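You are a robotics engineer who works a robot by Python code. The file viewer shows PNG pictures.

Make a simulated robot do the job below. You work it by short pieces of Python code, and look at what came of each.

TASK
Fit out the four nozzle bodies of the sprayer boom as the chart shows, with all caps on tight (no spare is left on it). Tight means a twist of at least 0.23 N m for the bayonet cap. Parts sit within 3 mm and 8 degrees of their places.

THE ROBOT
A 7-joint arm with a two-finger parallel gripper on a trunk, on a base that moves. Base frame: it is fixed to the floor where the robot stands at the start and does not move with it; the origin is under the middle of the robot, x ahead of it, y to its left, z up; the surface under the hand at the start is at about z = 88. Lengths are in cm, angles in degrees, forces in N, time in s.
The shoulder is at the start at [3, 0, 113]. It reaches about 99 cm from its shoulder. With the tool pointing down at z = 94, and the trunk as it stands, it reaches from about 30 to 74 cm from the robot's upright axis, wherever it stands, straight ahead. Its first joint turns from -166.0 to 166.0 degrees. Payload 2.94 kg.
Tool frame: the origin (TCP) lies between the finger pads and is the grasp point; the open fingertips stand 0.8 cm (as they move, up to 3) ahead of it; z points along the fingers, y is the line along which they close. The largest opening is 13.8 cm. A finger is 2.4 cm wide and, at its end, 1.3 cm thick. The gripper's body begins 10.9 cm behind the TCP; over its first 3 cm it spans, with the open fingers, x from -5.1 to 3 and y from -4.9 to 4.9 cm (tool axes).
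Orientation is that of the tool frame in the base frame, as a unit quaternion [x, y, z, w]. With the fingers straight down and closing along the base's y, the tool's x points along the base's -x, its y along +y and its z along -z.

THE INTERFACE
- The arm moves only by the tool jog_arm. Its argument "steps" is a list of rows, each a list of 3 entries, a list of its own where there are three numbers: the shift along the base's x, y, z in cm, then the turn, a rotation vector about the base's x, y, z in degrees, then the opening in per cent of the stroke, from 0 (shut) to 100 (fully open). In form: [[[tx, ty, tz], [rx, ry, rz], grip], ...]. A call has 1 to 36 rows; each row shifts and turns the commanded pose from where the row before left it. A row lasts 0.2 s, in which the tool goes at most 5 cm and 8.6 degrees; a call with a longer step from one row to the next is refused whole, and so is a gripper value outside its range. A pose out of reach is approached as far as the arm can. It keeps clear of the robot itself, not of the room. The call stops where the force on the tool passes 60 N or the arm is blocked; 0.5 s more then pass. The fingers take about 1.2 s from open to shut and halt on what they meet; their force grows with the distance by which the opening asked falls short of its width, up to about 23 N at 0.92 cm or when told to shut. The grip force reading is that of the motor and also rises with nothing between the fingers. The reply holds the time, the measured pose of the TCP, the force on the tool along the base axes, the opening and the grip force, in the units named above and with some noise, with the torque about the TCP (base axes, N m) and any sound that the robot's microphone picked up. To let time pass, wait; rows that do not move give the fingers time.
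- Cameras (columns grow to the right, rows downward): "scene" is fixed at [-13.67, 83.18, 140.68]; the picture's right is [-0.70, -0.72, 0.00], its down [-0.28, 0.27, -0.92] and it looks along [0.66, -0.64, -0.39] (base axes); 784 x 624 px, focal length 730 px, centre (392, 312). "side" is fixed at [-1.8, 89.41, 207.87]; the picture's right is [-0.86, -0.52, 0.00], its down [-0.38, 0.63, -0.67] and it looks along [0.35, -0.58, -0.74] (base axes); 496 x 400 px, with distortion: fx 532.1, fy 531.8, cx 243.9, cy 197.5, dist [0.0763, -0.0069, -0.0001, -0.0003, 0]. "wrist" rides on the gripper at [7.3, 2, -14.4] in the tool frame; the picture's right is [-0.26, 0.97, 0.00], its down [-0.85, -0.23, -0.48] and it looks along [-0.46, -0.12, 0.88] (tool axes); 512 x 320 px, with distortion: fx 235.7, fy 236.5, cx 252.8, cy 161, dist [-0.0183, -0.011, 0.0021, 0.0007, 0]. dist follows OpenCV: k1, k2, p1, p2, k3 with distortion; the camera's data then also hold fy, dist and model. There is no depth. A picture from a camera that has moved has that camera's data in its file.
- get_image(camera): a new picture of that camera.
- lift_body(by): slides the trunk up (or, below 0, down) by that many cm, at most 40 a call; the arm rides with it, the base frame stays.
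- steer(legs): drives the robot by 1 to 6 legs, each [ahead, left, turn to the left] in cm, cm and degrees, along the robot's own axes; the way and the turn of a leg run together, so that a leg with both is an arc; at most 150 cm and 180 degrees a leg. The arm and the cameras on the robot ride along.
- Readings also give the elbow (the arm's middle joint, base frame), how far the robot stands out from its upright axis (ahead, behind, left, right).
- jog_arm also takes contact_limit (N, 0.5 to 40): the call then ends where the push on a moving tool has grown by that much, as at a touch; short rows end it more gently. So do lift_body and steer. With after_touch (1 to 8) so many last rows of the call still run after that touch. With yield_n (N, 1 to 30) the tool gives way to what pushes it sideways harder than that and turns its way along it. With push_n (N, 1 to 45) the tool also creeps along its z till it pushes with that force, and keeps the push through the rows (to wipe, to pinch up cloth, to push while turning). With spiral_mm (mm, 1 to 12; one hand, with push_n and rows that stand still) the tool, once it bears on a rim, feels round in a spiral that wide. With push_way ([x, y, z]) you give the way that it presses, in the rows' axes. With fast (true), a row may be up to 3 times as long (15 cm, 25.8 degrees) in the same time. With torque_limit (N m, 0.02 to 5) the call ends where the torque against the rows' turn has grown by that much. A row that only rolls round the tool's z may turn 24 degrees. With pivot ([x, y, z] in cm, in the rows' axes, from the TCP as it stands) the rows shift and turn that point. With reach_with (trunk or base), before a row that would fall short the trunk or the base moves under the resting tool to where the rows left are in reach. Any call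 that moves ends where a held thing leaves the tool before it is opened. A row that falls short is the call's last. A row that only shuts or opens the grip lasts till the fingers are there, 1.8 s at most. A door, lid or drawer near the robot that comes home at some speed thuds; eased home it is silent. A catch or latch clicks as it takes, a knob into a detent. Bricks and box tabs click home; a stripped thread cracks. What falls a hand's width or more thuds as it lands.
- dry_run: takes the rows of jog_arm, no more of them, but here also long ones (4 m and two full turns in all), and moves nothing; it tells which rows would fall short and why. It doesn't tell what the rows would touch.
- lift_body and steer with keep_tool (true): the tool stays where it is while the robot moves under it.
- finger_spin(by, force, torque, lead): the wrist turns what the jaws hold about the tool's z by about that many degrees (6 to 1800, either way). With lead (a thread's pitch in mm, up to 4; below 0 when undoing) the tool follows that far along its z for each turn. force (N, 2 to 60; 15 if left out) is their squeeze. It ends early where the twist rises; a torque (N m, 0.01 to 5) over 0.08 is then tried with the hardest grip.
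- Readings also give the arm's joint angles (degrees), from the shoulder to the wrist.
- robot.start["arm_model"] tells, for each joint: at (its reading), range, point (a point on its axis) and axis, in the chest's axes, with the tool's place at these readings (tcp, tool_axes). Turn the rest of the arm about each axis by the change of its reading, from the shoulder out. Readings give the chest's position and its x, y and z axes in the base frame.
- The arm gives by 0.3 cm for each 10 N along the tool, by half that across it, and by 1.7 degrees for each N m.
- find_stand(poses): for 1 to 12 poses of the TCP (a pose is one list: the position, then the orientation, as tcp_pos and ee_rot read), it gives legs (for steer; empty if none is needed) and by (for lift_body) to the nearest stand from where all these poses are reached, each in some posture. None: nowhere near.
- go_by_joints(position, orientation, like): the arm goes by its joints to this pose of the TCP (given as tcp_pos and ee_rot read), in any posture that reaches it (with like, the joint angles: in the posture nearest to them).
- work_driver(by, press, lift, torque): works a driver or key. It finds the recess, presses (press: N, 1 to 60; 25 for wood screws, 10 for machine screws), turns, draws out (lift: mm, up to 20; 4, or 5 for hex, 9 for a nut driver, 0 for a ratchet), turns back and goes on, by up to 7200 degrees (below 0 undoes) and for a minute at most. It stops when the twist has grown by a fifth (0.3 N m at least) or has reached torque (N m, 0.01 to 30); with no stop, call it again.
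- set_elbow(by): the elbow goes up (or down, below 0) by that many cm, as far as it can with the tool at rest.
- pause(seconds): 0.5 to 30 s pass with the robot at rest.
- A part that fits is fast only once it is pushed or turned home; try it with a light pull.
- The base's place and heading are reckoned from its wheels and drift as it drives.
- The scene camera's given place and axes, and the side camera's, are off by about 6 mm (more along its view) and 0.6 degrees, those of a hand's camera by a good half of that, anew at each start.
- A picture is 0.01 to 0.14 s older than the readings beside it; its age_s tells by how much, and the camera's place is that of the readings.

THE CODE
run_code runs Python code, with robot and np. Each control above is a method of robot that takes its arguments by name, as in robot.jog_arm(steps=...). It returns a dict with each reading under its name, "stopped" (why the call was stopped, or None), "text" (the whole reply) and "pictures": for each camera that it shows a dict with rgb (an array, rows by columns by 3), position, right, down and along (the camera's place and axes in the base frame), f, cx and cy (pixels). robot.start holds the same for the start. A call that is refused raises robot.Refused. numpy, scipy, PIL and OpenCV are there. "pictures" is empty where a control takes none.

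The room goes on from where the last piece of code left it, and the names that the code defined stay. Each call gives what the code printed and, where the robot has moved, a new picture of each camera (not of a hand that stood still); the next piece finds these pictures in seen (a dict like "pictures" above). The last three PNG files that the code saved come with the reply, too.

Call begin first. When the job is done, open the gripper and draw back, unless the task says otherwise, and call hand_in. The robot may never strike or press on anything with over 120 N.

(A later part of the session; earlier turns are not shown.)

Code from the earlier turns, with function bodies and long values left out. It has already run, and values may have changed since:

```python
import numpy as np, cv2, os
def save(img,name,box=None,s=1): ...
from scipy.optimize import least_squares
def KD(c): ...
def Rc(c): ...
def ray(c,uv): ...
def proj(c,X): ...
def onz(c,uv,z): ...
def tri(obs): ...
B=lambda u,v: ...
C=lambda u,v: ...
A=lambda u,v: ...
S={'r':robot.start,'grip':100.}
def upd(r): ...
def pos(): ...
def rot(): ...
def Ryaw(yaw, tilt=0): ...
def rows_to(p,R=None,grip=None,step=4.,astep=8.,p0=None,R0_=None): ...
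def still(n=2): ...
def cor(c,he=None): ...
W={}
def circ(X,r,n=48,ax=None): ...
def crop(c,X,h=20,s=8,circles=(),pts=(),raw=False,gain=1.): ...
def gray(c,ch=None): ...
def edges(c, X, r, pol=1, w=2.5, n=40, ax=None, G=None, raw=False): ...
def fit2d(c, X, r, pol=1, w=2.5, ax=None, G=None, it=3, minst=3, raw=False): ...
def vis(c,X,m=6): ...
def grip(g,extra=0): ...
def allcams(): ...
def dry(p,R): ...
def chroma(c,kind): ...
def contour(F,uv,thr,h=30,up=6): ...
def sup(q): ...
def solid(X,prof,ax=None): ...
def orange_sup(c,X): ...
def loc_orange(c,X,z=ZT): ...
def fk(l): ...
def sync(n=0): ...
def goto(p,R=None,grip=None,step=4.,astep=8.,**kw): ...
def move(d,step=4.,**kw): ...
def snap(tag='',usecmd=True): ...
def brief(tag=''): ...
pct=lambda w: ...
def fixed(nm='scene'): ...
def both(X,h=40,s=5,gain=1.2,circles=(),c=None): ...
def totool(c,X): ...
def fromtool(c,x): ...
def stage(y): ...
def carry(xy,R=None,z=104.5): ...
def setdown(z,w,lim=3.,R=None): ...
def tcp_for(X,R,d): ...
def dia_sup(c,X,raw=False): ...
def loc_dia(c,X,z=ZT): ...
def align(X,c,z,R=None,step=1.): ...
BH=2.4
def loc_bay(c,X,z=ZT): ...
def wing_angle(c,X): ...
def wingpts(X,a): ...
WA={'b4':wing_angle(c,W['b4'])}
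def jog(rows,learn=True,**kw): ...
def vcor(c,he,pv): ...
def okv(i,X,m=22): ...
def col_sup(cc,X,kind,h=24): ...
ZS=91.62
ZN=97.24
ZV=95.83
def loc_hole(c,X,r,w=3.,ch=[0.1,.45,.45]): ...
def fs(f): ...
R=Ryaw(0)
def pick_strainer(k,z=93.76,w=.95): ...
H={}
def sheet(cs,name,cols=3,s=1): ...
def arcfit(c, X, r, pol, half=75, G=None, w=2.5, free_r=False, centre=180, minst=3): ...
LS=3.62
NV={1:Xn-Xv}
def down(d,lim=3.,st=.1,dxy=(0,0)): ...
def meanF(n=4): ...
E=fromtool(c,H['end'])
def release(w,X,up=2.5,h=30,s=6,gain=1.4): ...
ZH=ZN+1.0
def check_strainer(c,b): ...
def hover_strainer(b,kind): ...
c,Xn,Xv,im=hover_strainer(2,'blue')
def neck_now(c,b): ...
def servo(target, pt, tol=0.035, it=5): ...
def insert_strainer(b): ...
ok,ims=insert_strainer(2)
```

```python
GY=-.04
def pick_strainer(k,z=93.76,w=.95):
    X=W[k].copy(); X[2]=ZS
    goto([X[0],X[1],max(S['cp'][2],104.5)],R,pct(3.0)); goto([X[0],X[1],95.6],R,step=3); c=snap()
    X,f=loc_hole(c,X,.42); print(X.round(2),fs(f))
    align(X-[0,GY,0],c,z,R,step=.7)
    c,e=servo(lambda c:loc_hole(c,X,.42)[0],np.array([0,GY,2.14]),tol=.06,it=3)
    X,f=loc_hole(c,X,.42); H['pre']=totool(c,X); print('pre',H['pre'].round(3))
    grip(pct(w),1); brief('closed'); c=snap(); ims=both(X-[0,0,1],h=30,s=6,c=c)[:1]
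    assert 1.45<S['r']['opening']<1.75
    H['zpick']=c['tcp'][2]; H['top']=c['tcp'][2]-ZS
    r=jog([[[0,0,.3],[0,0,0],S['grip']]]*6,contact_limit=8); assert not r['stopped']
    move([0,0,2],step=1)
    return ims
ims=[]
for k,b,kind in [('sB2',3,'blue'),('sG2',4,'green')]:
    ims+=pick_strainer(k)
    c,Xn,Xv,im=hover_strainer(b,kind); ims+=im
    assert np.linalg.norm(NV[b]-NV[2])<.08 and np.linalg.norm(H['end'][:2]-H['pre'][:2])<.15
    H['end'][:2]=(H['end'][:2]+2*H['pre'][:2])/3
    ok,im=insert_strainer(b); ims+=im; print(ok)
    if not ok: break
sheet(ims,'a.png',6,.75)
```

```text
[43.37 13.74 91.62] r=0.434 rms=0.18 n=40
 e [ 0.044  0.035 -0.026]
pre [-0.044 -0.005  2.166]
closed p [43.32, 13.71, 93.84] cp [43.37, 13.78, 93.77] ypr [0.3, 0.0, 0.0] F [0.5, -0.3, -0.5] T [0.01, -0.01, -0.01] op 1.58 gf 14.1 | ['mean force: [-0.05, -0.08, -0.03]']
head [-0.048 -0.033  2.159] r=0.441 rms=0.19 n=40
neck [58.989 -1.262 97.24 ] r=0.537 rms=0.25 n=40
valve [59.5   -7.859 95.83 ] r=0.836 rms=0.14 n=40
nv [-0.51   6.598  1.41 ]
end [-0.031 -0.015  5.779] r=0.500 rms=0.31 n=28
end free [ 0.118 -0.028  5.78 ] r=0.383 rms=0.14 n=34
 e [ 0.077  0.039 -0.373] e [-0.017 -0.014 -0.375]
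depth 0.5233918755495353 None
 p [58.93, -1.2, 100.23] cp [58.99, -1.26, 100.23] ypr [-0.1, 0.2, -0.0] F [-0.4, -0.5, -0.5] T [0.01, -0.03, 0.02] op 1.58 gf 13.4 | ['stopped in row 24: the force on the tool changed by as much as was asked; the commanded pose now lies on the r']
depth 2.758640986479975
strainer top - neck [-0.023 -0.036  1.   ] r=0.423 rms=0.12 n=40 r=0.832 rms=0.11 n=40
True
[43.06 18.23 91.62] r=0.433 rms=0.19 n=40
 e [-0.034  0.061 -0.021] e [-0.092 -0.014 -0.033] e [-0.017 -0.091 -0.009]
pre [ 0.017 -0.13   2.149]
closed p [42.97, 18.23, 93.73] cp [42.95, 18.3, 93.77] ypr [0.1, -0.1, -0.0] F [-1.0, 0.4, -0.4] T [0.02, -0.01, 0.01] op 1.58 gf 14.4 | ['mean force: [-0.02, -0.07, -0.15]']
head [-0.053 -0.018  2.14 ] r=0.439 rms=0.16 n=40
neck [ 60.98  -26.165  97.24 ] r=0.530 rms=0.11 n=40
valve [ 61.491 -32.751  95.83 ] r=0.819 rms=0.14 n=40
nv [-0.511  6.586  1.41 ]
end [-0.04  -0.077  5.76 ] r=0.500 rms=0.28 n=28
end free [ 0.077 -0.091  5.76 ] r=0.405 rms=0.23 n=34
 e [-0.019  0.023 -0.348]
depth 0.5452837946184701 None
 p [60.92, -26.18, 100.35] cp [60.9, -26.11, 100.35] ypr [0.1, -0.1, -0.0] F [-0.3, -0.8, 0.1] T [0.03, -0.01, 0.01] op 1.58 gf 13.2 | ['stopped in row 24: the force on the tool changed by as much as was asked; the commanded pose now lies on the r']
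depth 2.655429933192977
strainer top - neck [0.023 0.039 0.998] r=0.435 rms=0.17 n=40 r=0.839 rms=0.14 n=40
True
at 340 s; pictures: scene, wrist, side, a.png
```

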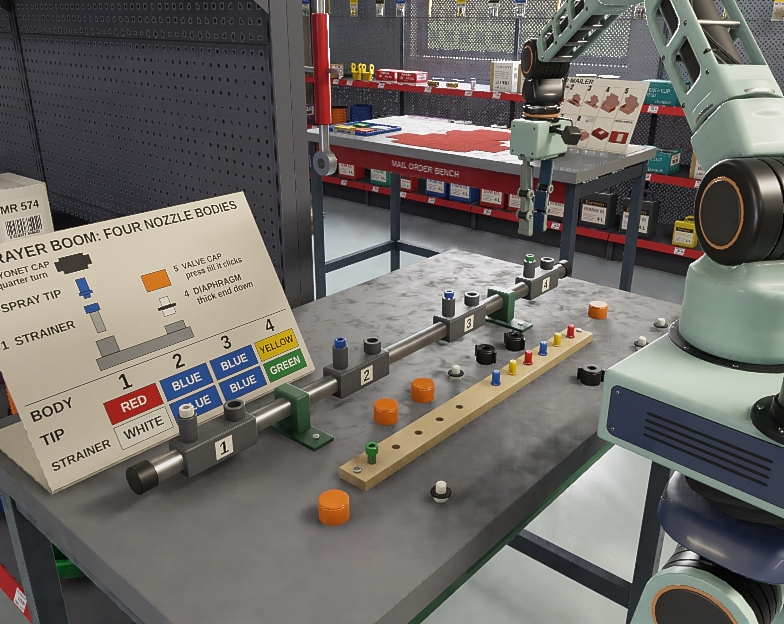

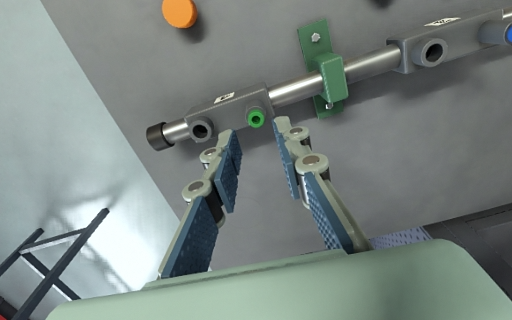

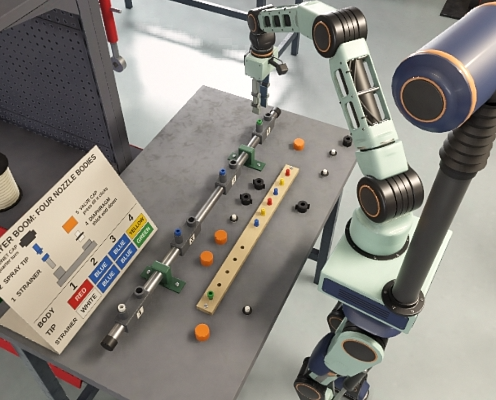

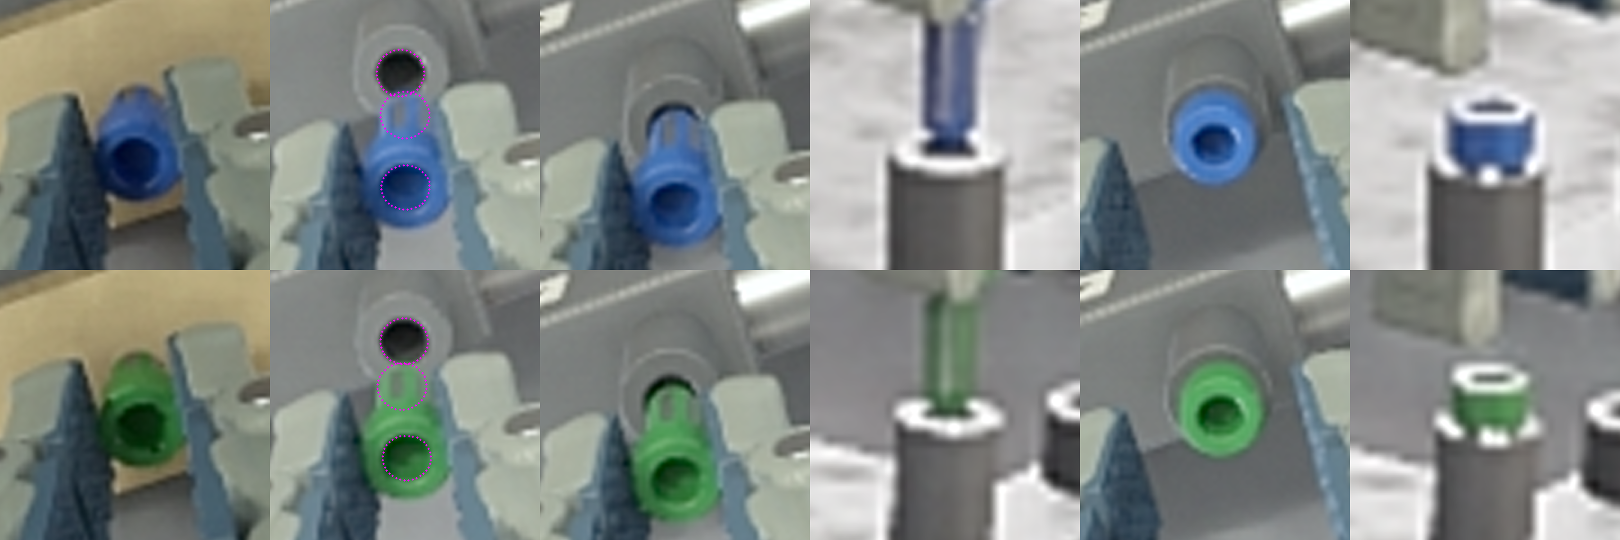

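```python
ZTB=89.28; TPF=[(.70,0),(.70,.2),(.57,1.97),(.45,2.12)]
def loc_tip(c,X,kind,z=ZTB,sel=None):
    cc=cor(c); X=np.array([X[0],X[1],z]); h=col_sup(cc,X+[0,0,1.1],kind,20)
    sel=np.ones(48,bool) if sel is None else sel
    s=least_squares(lambda x:(sup(proj(cc,solid([x[0],x[1],z],TPF)))-h)[sel],X[:2],loss='cauchy',f_scale=.3)
    return np.array([s.x[0],s.x[1],z]),np.median(np.abs(s.fun))
def pick_tip(k,kind,z=92.95,w=.45):
    X=W[k].copy()
    goto([X[0],X[1],max(S['cp'][2],104.5)],R,pct(2.8)); goto([X[0],X[1],95.3],R,step=3); c=snap()
    X,e=loc_tip(c,X,kind); print(X.round(2),e); assert e<.4
    align(X-[0,GY,0],c,z,R,step=.7)
    c,e=servo(lambda c:loc_tip(c,X,kind)[0],np.array([0,GY,z-ZTB]),tol=.06,it=3)
    X,e=loc_tip(c,X,kind); H['pre']=totool(c,X); print('pre',H['pre'].round(3),e)
    ims=both(X+[0,0,1],h=30,s=6,c=c,circles=[(X,.7),(X+[0,0,2.12],.45)])
    grip(pct(w),1); brief('closed'); c=snap(); ims+=both(X+[0,0,1],h=30,s=6,c=c)[:1]
    assert .95<S['r']['opening']<1.3
    r=jog([[[0,0,.3],[0,0,0],S['grip']]]*4,contact_limit=8); assert not r['stopped']
    move([0,0,2],step=1); c=snap(); ims+=both(fromtool(c,H['pre'])+[0,0,.3],h=30,s=6,c=c)[1:]
    return ims
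ims=pick_tip('tR1','red')
b=1; carry(W['n1'][:2],R,z=106); goto([55.2,48.55,ZH+H['pre'][2]+2.3],R,step=1); c=snap()
Xp=fromtool(c,H['pre']); Xs,f=loc_hole(c,np.array([55.2,48.55,ZH]),.42); print(Xs,fs(f),Xs-neck_now(c,1),Xp)
ims+=both(Xp,h=30,s=6,c=c)
sheet(ims,'a.png',3)
sheet(both(Xp,h=28,s=14,c=c,circles=[(Xp,.7),(Xp+[0,0,2.12],.45),(Xs,.42)]),'b.png',2)
```

```text
[44.69 -4.16 89.28] 0.08383585308281027
 e [-0.053 -0.05   0.028] e [0.021 0.034 0.021]
pre [-0.021 -0.006  3.649] 0.08495553206128648
closed p [44.71, -4.3, 92.85] cp [44.7, -4.14, 92.95] ypr [-0.0, -0.1, 0.1] F [0.0, -0.5, -0.8] T [0.0, 0.02, 0.0] op 1.22 gf 13.9 | ['mean force: [-0.15, 0.16, -0.11]']
[55.2015174  48.57632037 98.24      ] r=0.443 rms=0.21 n=31 [ 0.06693758 -0.0091499   1.        ] [ 55.24777359  48.53913828 100.55413538]
at 353 s; pictures: scene, wrist, side, a.png, b.png
```

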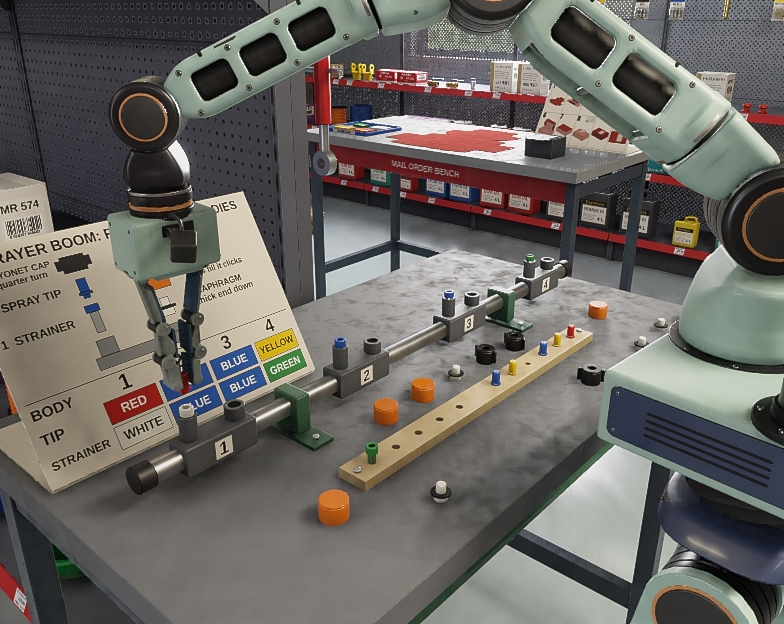

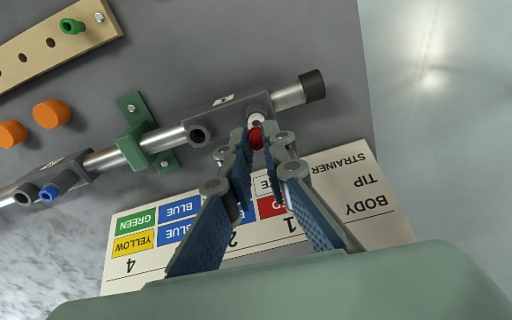

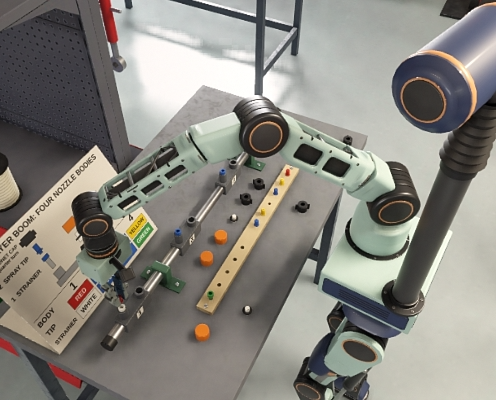

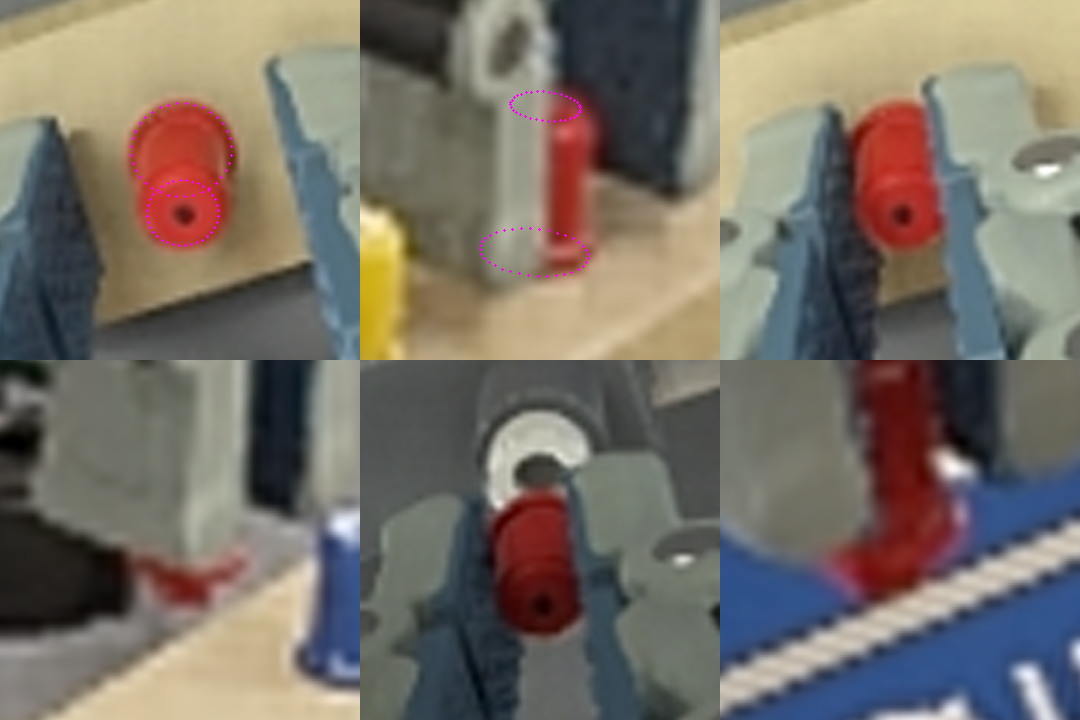

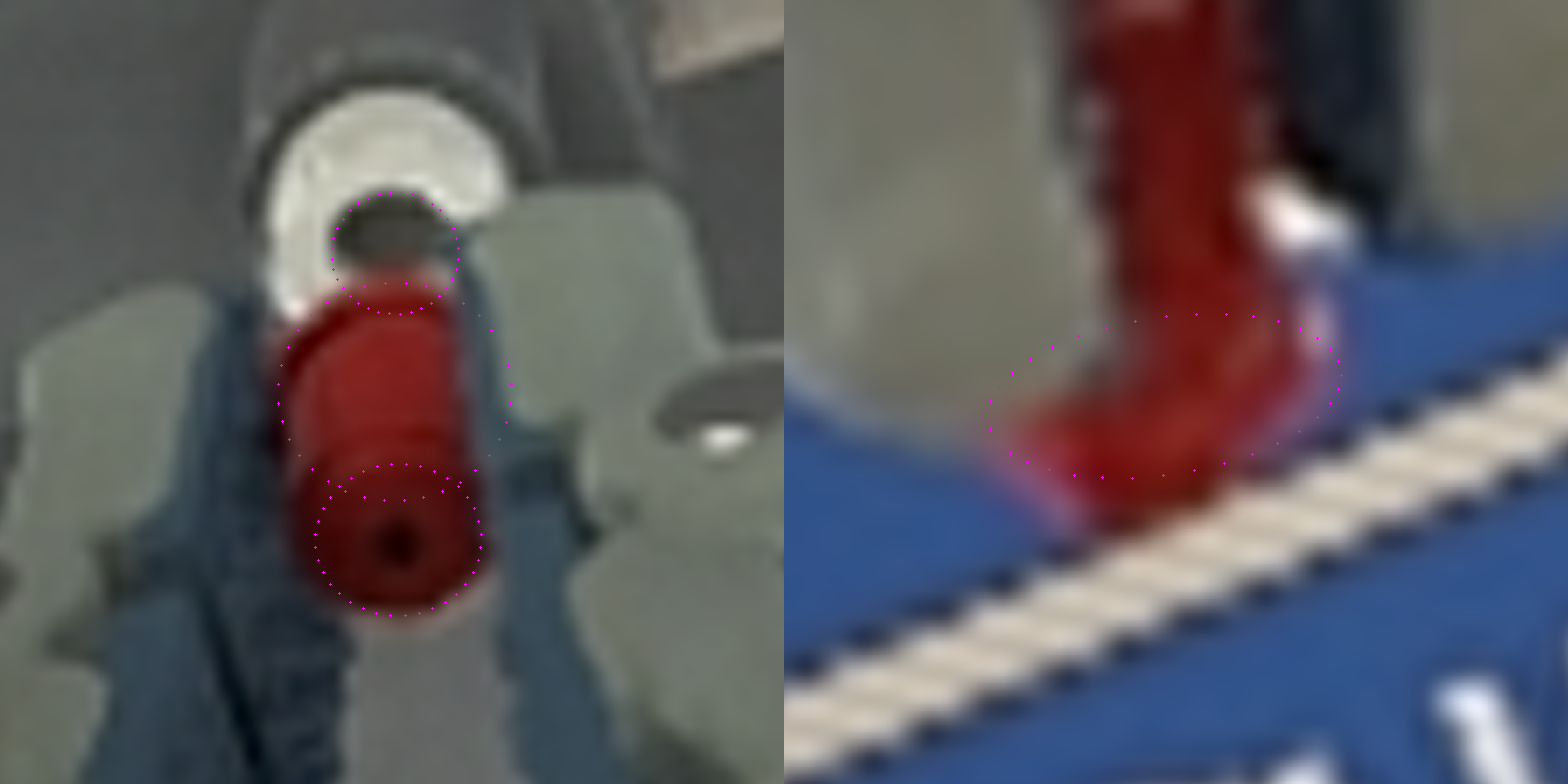

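```python
SO={}
def insert_tip(b):
    n=W['n%d'%b]; P=H['pre'].copy(); P[1]=(P[1]+GY)/2
    goto([n[0]+.1,n[1],ZH+P[2]+3.8],R,step=1.5); c=snap()
    Xn=neck_now(c,b); Xs,f=loc_hole(c,np.array([Xn[0],Xn[1],ZH]),.42,w=2.); SO[b]=Xs-Xn; print('socket-neck',SO[b].round(3),fs(f))
    assert np.linalg.norm(SO[b][:2])<.1
    ims=[crop(c,Xs+[0,0,1],h=30,s=6,gain=1.4,circles=[(Xs,.42),(fromtool(c,P),.7)])]
    tg=lambda c:neck_now(c,b)+SO[b]
    e=tg(c)-fromtool(c,P); move([e[0],e[1],e[2]+.8],step=.7)
    c,e=servo(tg,P)
    ims+=both(np.array([n[0],n[1],ZH+.3]),h=30,s=6,c=c,gain=1.4)
    r=down(1.15,2.5,.07); brief(); c=snap(); gap=fromtool(c,P)[2]-ZH; print('gap',gap)
    ims+=both(np.array([n[0],n[1],ZH+.3]),h=30,s=6,c=c,gain=1.4)
    return gap,ims
W['n1'][:2]=[55.2,48.57]
gap,ims=insert_tip(1)
sheet(ims,'a.png',3,1.3)
```

```text
socket-neck [ 0.036 -0.04   1.   ] r=0.411 rms=0.17 n=40
 e [-0.059 -0.061 -0.723] e [-0.093 -0.045 -0.728] e [-0.022  0.032 -0.704] e [-0.025  0.041 -0.706] e [ 0.037 -0.02  -0.712]
 p [55.19, 48.47, 101.88] cp [55.09, 48.58, 101.88] ypr [0.0, 0.0, 0.0] F [-0.1, -0.2, -0.1] T [0.03, -0.02, 0.02] op 1.22 gf 13.7 | ['stopped in row 14: the force on the tool changed by as much as was asked; the commanded pose now lies on the r']
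gap -0.004193760474663577
at 360 s; pictures: scene, wrist, side, a.png
```

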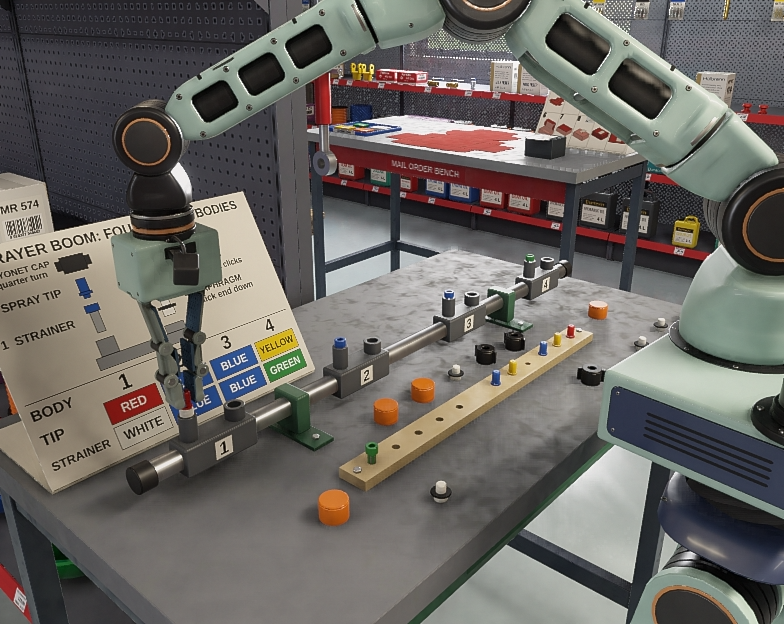

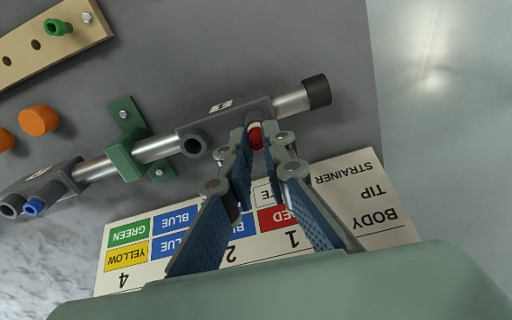

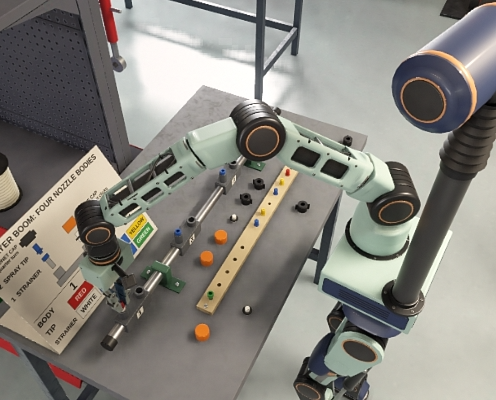

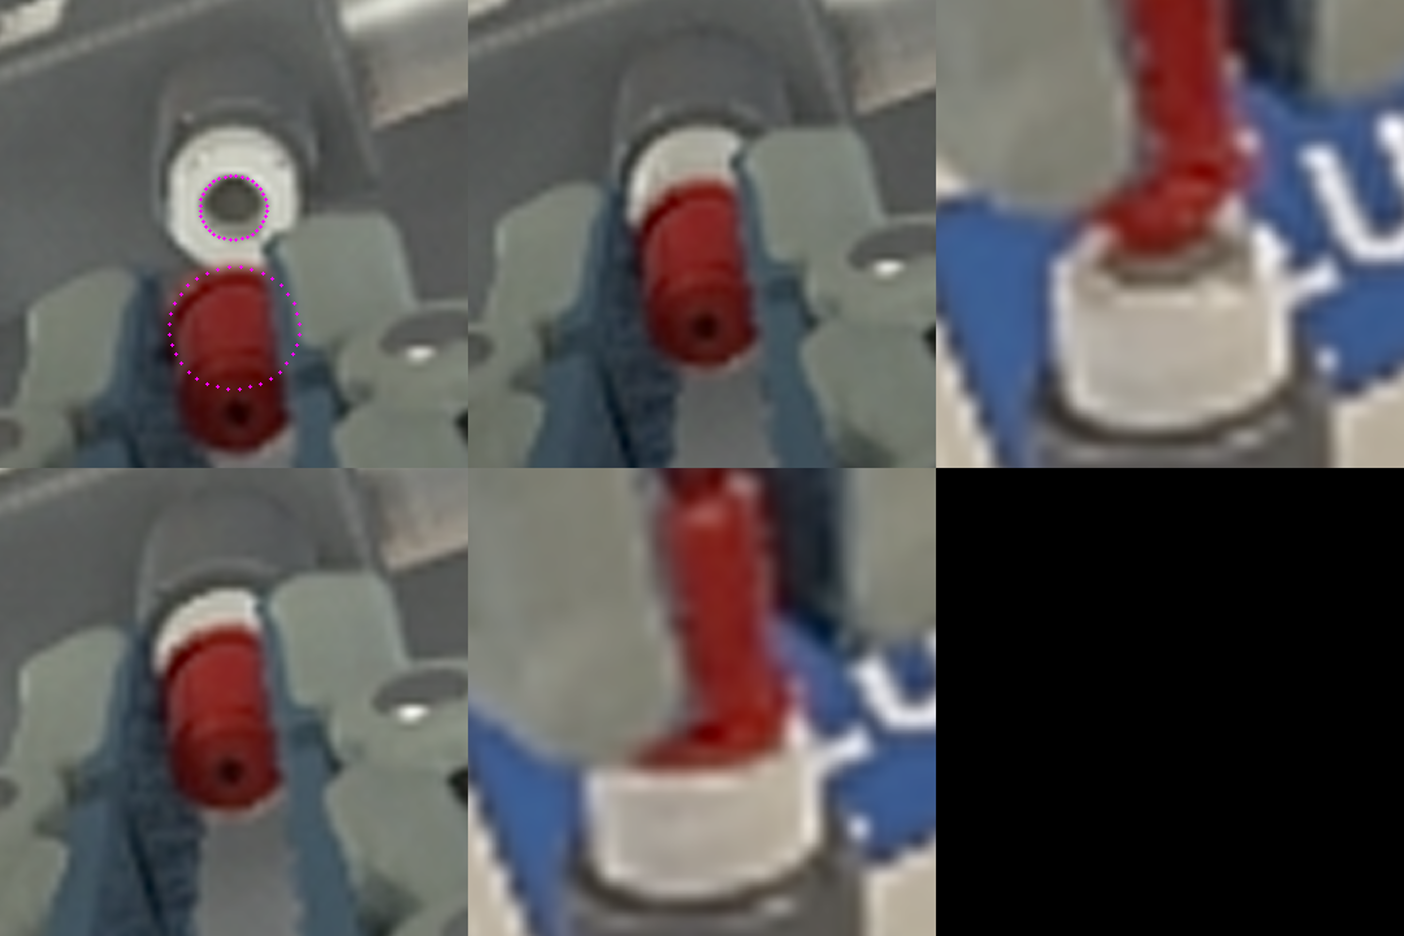

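```python
TO={}
def finish_tip(b,kind):
    n=W['n%d'%b]; grip(pct(2.8),1); move([0,0,2.5],step=.8); c=snap()
    Xn=neck_now(c,b); X,e=loc_tip(c,Xn,kind,z=ZH); TO[b]=X-Xn; print('tip-neck',TO[b].round(3),e)
    ims=both(np.array([n[0],n[1],ZH+.5]),h=30,s=6,c=c,gain=1.4); goto([S['cp'][0],S['cp'][1],106]); return ims
ims=finish_tip(1,'red')
for k,b,kind in [('tB1',2,'blue'),('tB2',3,'blue'),('tY2',4,'yellow')]:
    pick_tip(k,kind); carry(W['n%d'%b][:2],R,z=106.3)
    gap,im=insert_tip(b)
    if gap>.15: ims+=im; print('not seated'); break
    ims+=finish_tip(b,kind)
sheet(ims,'a.png',4)
```

```text
tip-neck [ 0.008 -0.033  1.   ] 0.04281406291914891
[44.    4.71 89.28] 0.08842210617918056
 e [-0.057  0.116  0.052] e [-0.088  0.066  0.052] e [ 0.024 -0.019 -0.029]
pre [-0.024 -0.059  3.699] 0.08658912069967073
closed p [44.05, 4.76, 93.05] cp [43.9, 4.88, 92.94] ypr [0.0, 0.0, 0.0] F [0.9, 1.1, -0.1] T [-0.02, 0.0, -0.01] op 1.22 gf 13.8 | ['mean force: [-0.14, -0.21, -0.06]']
socket-neck [-0.001 -0.051  1.   ] r=0.408 rms=0.13 n=40
 e [ 0.097 -0.007 -0.764] e [-0.074 -0.007 -0.762] e [ 0.095  0.008 -0.785] e [-0.057 -0.001 -0.762] e [-0.049  0.013 -0.757]
 p [57.13, 23.66, 101.89] cp [57.04, 23.73, 101.89] ypr [0.1, -0.0, 0.1] F [-0.5, 0.7, 0.0] T [0.01, 0.01, 0.02] op 1.22 gf 13.4 | ['stopped in row 14: the force on the tool changed by as much as was asked; the commanded pose now lies on the r']
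gap -0.034352321684835374
tip-neck [-0.001 -0.058  1.   ] 0.6195577377785071
[45.11 -8.68 89.28] 0.08218846724490714
 e [ 0.047  0.004 -0.004]
pre [-0.047 -0.036  3.674] 0.1164469749957533
closed p [45.04, -8.67, 92.96] cp [45.09, -8.65, 92.95] ypr [0.1, 0.0, -0.1] F [0.0, -0.5, -0.4] T [0.01, -0.01, 0.01] op 1.2 gf 13.7 | ['mean force: [0.09, -0.12, 0.0]']
socket-neck [-0.037 -0.038  1.   ] r=0.424 rms=0.10 n=40
 e [-0.04   0.015 -0.8  ] e [-0.014  0.012 -0.811]
 p [58.98, -1.25, 101.94] cp [58.91, -1.27, 101.94] ypr [0.1, 0.0, -0.1] F [-0.3, 0.7, 1.3] T [0.03, 0.0, -0.03] op 1.2 gf 13.4 | ['stopped in row 13: the force on the tool changed by as much as was asked; the commanded pose now lies on the r']
gap 0.017805574088654907
tip-neck [-0.048 -0.083  1.   ] 0.7502248116672376
[ 45.41 -13.13  89.28] 0.08561608922582309
 e [ 0.059  0.008 -0.003]
pre [-0.059 -0.033  3.673] 0.11638519814567871
closed p [45.31, -13.13, 92.99] cp [45.31, -13.12, 92.96] ypr [0.1, 0.1, 0.0] F [0.2, 0.1, -0.1] T [-0.01, 0.03, -0.02] op 1.19 gf 14.2 | ['mean force: [0.02, 0.0, 0.01]']
socket-neck [0.034 0.046 1.   ] r=0.424 rms=0.10 n=40
 e [-0.024 -0.014 -0.712]
 p [61.08, -26.19, 101.93] cp [60.96, -26.16, 101.93] ypr [0.1, 0.1, 0.0] F [-1.0, 0.0, 0.5] T [0.01, -0.03, 0.02] op 1.19 gf 14.0 | ['stopped in row 13: the force on the tool changed by as much as was asked; the commanded pose now lies on the r']
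gap 0.02023946140859323
tip-neck [0.057 0.042 1.   ] 0.2903656234718568
at 420 s; pictures: scene, wrist, side, a.png
```

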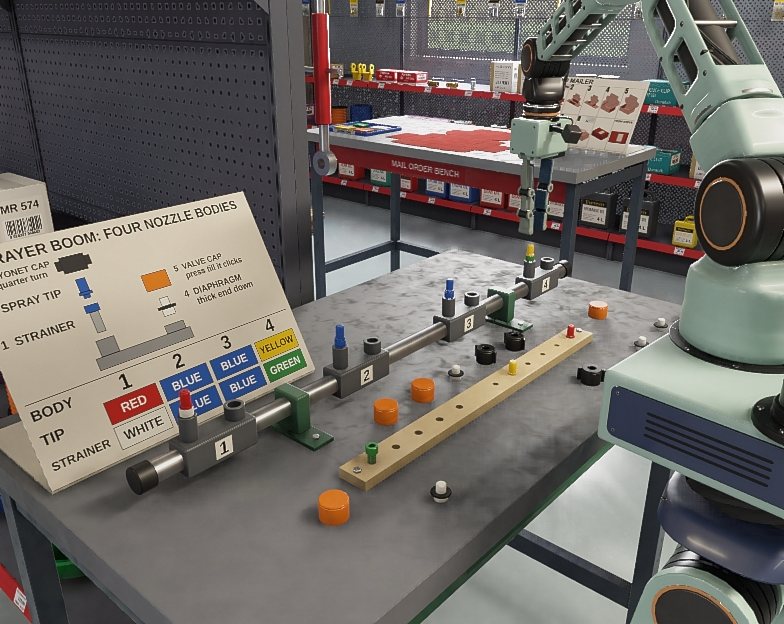

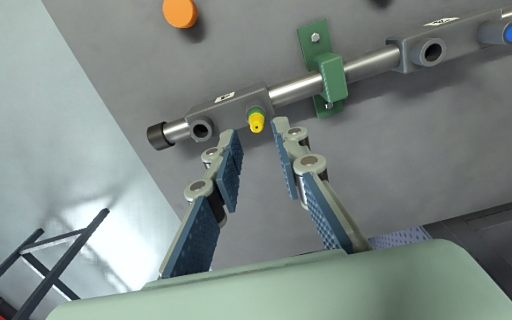

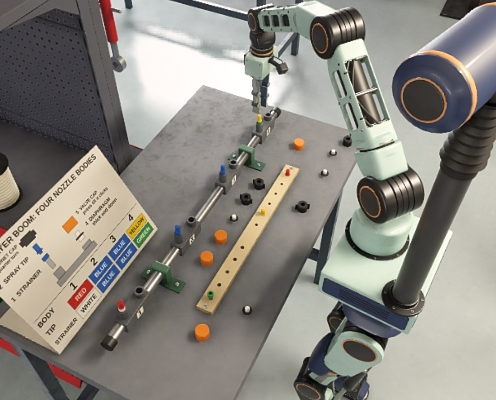

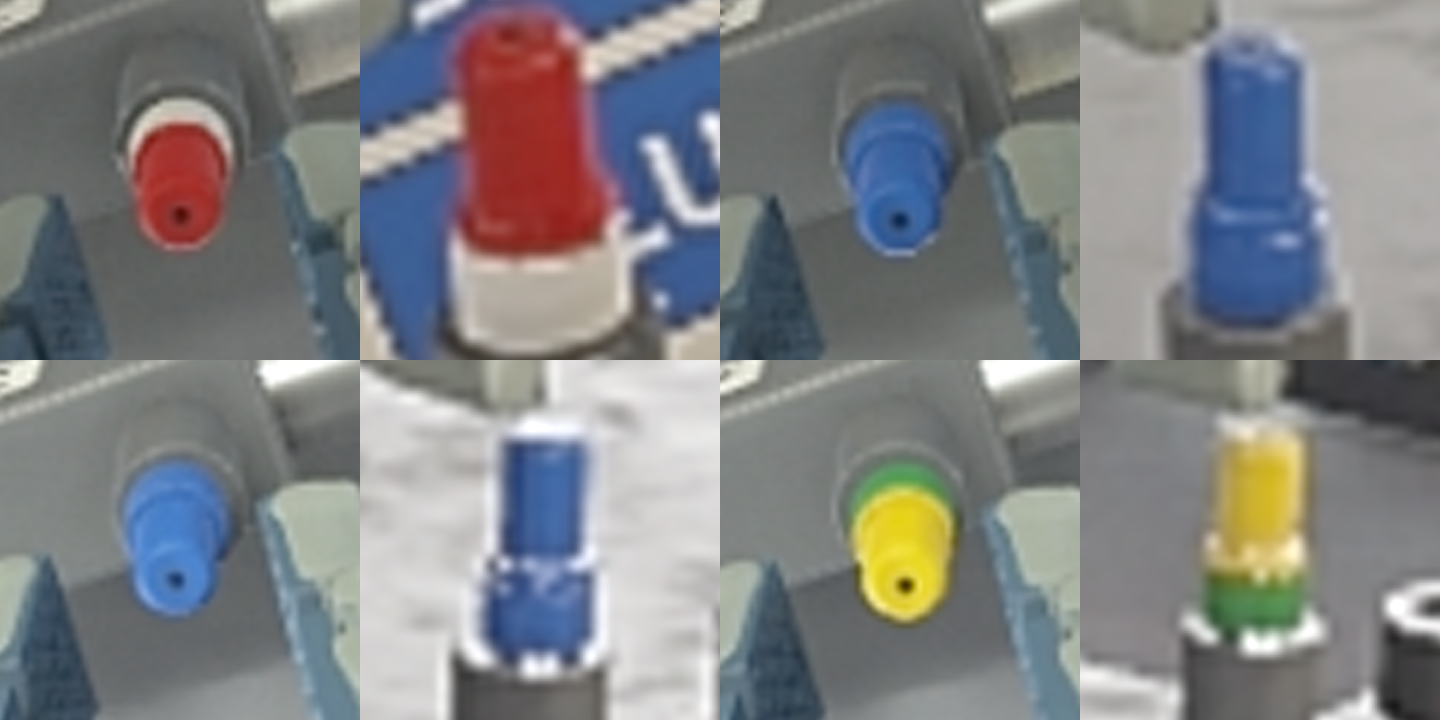

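```python
ZB=90.33  # top of a standing bayonet cap as the camera sees it
def loc_bay(c,X,z=ZB,w=4.):
    f=fit2d(c,[X[0],X[1],z],.64,1,w); f=fit2d(c,f['X'],.64,1,1.8)
    return f['X'],f
def pick_bay(k,yaw=None,z=91.55):
    X=W[k].copy(); yaw=WA.get(k,0) if yaw is None else yaw; Rk=Ryaw(yaw)
    goto([S['cp'][0],S['cp'][1],max(S['cp'][2],106)]); goto([X[0],X[1],106],Rk,pct(4.6)); goto([X[0],X[1],95.],Rk,step=3); c=snap()
    X,f=loc_bay(c,X); a=wing_angle(c,X-[0,0,BH]); a=(a-yaw+90)%180-90+yaw; print(X.round(2),fs(f),'wing',a); assert f['rms']<.35 and abs(f['r']-.645)<.04
    if abs(a-yaw)>5:
        Rk=Ryaw(a); goto(S['cp'],Rk); c=snap(); X,f=loc_bay(c,X)
    P=np.array([0,GY,z-ZB]); e=X-fromtool(c,P); goto([c['cp'][0]+e[0],c['cp'][1]+e[1],z],Rk,step=1)
    c,e=servo(lambda c:loc_bay(c,X,w=2.5)[0],P,tol=.05,it=4)
    X,f=loc_bay(c,X,w=2.5); H['pre']=totool(c,X); print('pre',H['pre'].round(3),fs(f))
    ims=both(X-[0,0,1],h=36,s=5,c=c,gain=1.5)[:1]
    grip(0,2); brief('closed'); c=snap(); ims+=both(X-[0,0,1],h=36,s=5,c=c,gain=1.5)[:1]
    assert 2.8<S['r']['opening']<3.1
    X,f=loc_bay(c,X,w=2.5); H['top']=totool(c,X); print('held',H['top'].round(3),fs(f))
    move([0,0,3],step=1)
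    return ims
def hover_bay(b):
    n=W['n%d'%b]; P=H['top']+[0,0,BH]
    carry(n[:2],R,z=106.5); c=snap()
    Xo,f=arcfit(c,fromtool(c,H['top']),1.47,0,50,centre=0); print('far rim',totool(c,Xo).round(3),fs(f))
    tg=lambda c:neck_now(c,b)+TO[b]*.5
    e=tg(c)-fromtool(c,P); goto([c['cp'][0]+e[0],c['cp'][1]+e[1],100.7+P[2]],R,step=1); c=snap()
    return tg,P,both(fromtool(c,P),h=36,s=5,c=c,gain=1.5,circles=[(fromtool(c,H['top']),.64),(fromtool(c,H['top']),1.47),(fromtool(c,P),1.47)])
ims=pick_bay('b4',0)
tg,P,im=hover_bay(1); ims+=im; brief()
sheet(ims,'a.png',4)
```

```text
[51.63 -2.27 90.33] r=0.664 rms=0.21 n=40 wing 2
 e [ 0.058  0.045 -0.   ] e [-0.044 -0.053  0.006] e [0.049 0.002 0.001]
pre [-0.049 -0.038  1.219] r=0.654 rms=0.20 n=40
closed p [51.63, -2.21, 91.57] cp [51.6, -2.26, 91.54] ypr [0.1, 0.2, 0.0] F [0.2, -0.4, 0.0] T [0.01, -0.02, 0.01] op 2.94 gf 22.9 | ['mean force: [0.15, 0.1, 0.19]']
held [-0.049 -0.017  1.218] r=0.656 rms=0.20 n=40
far rim [-0.068  0.022  1.218] r=1.470 rms=0.37 n=17
 p [55.15, 48.68, 104.41] cp [55.16, 48.47, 104.33] ypr [0.1, 0.2, 0.0] F [0.5, 1.1, 0.1] T [0.03, 0.02, 0.01] op 2.94 gf 22.6 | []
at 434 s; pictures: scene, wrist, side, a.png
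```

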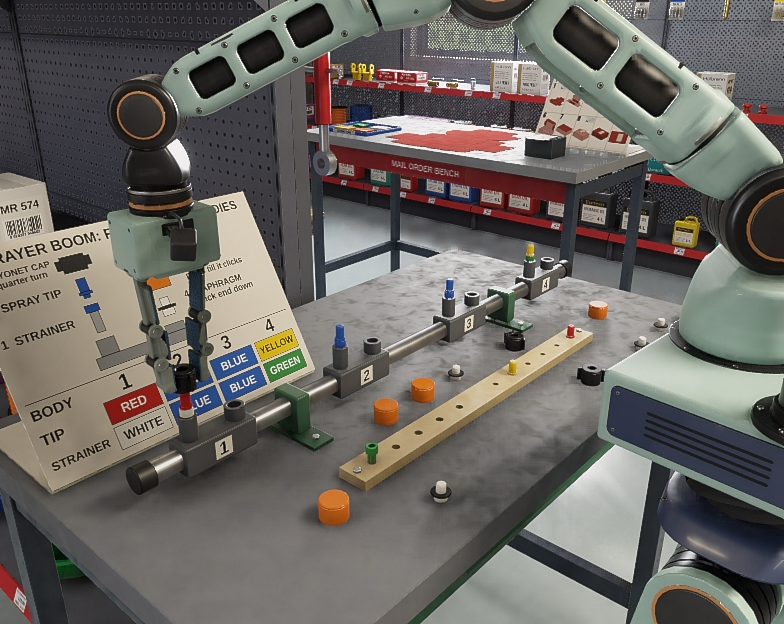

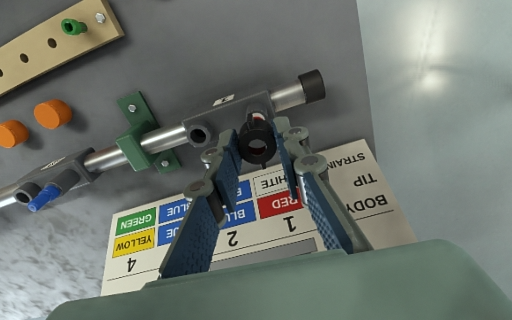

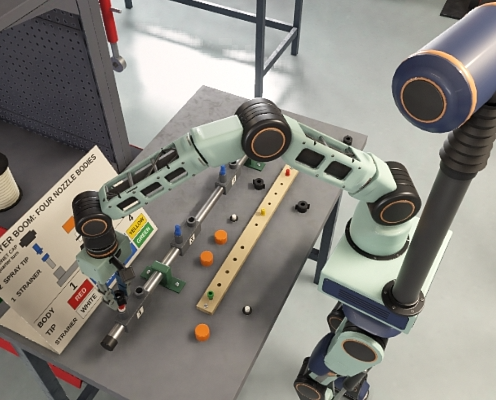

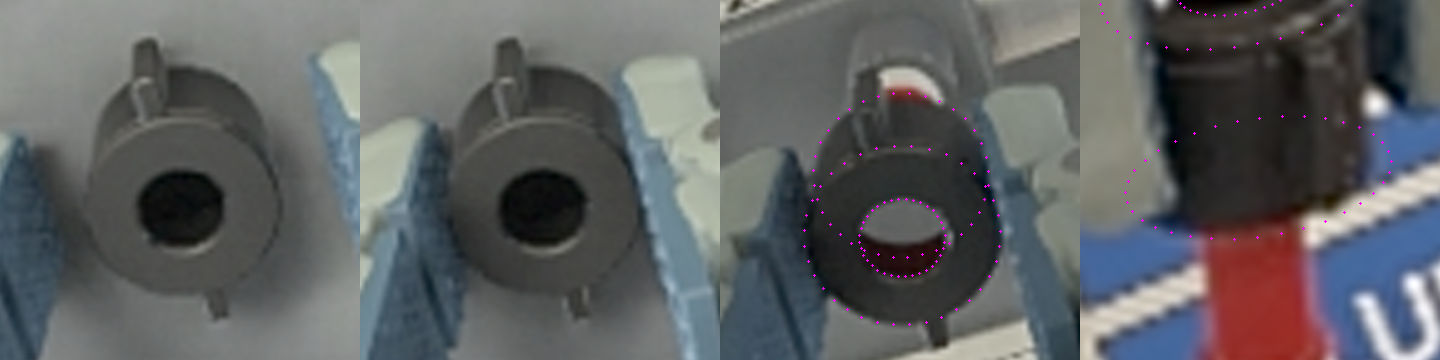

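```python
c,e=servo(tg,P,tol=.06,it=2)
r=down(fromtool(c,P)[2]-98.75,3,.3); brief()
c,e=servo(tg,P,tol=.04,it=4); ims=[c['rgb'][60:240,150:330]]
r=down(1.2,3,.1); brief(); c=snap(); print('bottom',fromtool(c,P)[2],(tg(c)-fromtool(c,P)).round(3))
ims+=both(fromtool(c,P)+[0,0,1],h=36,s=5,c=c,gain=1.5)
ims[0]=cv2.resize(ims[0],(360,360))
sheet(ims,'a.png',3,1.3)
```

```text
e [-0.087  0.046 -3.002] e [ 0.043  0.042 -2.998]
 p [55.26, 48.44, 102.4] cp [55.09, 48.5, 102.34] ypr [0.1, 0.2, 0.0] F [0.6, -0.1, -0.7] T [0.01, -0.01, 0.02] op 2.94 gf 22.9 | []
 e [-0.055  0.054 -1.02 ] e [ 0.02   0.006 -1.002]
 p [55.08, 48.49, 101.24] cp [55.04, 48.55, 101.14] ypr [0.1, 0.2, 0.0] F [0.1, 0.2, 0.3] T [-0.01, 0.0, 0.0] op 2.94 gf 22.8 | []
bottom 97.57282952075708 [0.041 0.012 0.167]
at 439 s; pictures: scene, wrist, side, a.png
```

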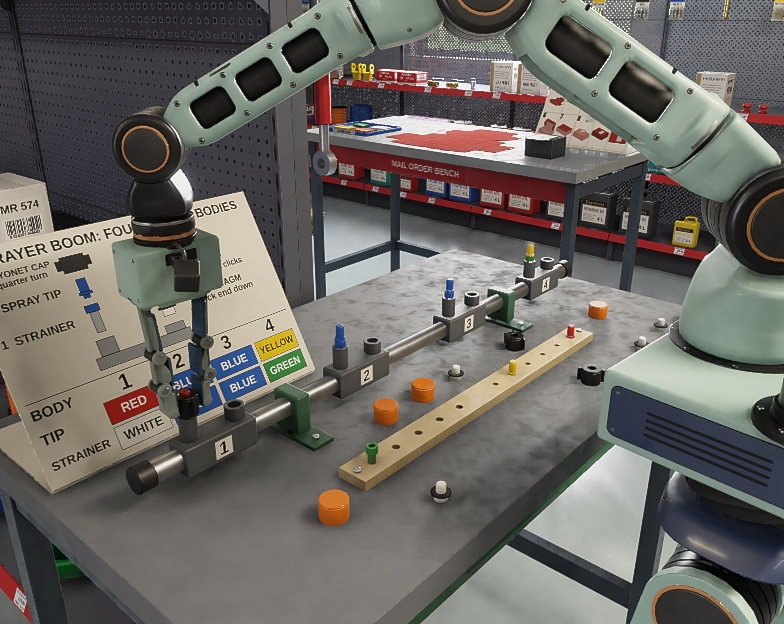

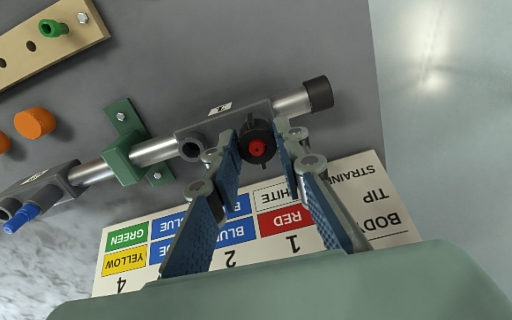

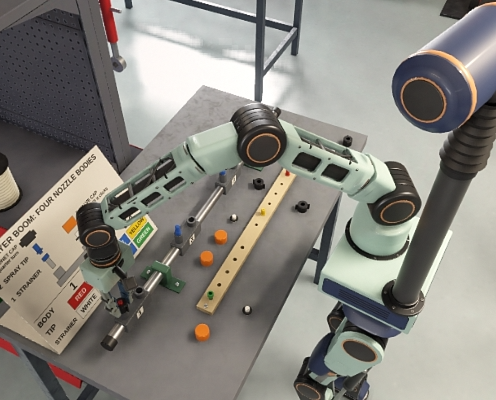

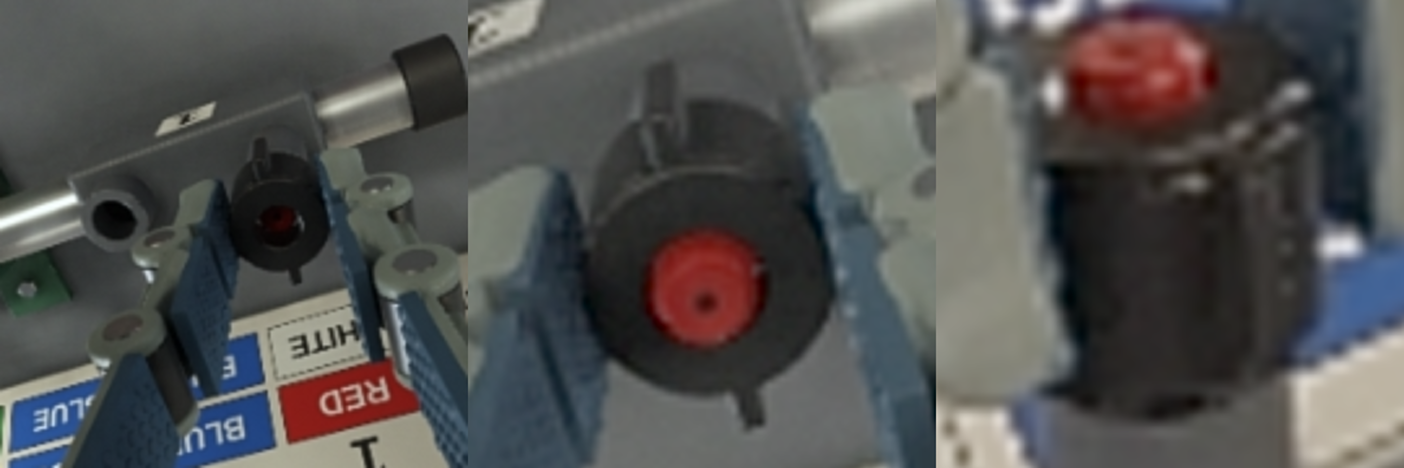

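```python
r=down(1.7,4,.08,(.02,0)); brief(); c=snap(); print('bottom',fromtool(c,P)[2],(tg(c)-fromtool(c,P)).round(3)); print(r['text'])
ims=both(fromtool(c,P)+[0,0,1],h=36,s=8,c=c,gain=1.5)
sheet(ims,'a.png',2)
```

```text
p [55.08, 48.59, 100.45] cp [55.05, 48.55, 100.45] ypr [0.1, 0.2, 0.0] F [0.5, -0.6, -0.4] T [-0.02, -0.03, -0.01] op 2.94 gf 23.0 | ['stopped in row 14: the force on the tool changed by as much as was asked; the commanded pose now lies on the r']
bottom 96.80898284056164 [ 0.042 -0.049  0.931]
time_s: 442.2
tcp_pos: [55.08, 48.59, 100.45]
ee_rot: [-0.001, 1.0, 0.0, -0.002]
contact_force: [0.5, -0.6, -0.4]
wrist_torque: [-0.02, -0.03, -0.01]
opening: 2.94
grip_force: 23.0
joint angles: [-38.4, 50.5, 9.9, 70.7, -8.9, 59.6, 49.4]
elbow: [33.83, 24.8, 142.47]
joints allow a turn about the tool's z of: [150.0, -250.0]
trunk travel left (down, up): [-44.1, 1.3]
robot x, y, heading: [7.91, 5.61, 0.2]
stands out: [52.4, 28.3, 48.0, 28.3]
chest position: [7.9, 5.73, 122.08]
chest axes: [[1.0, 0.0017, 0.0], [-0.0017, 1.0, 0.0], [0.0, 0.0, 1.0]]
stopped in row 14: the force on the tool changed by as much as was asked; the commanded pose now lies on the row's line, as far along as the tool got
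at 442 s; pictures: scene, wrist, side, a.png
```

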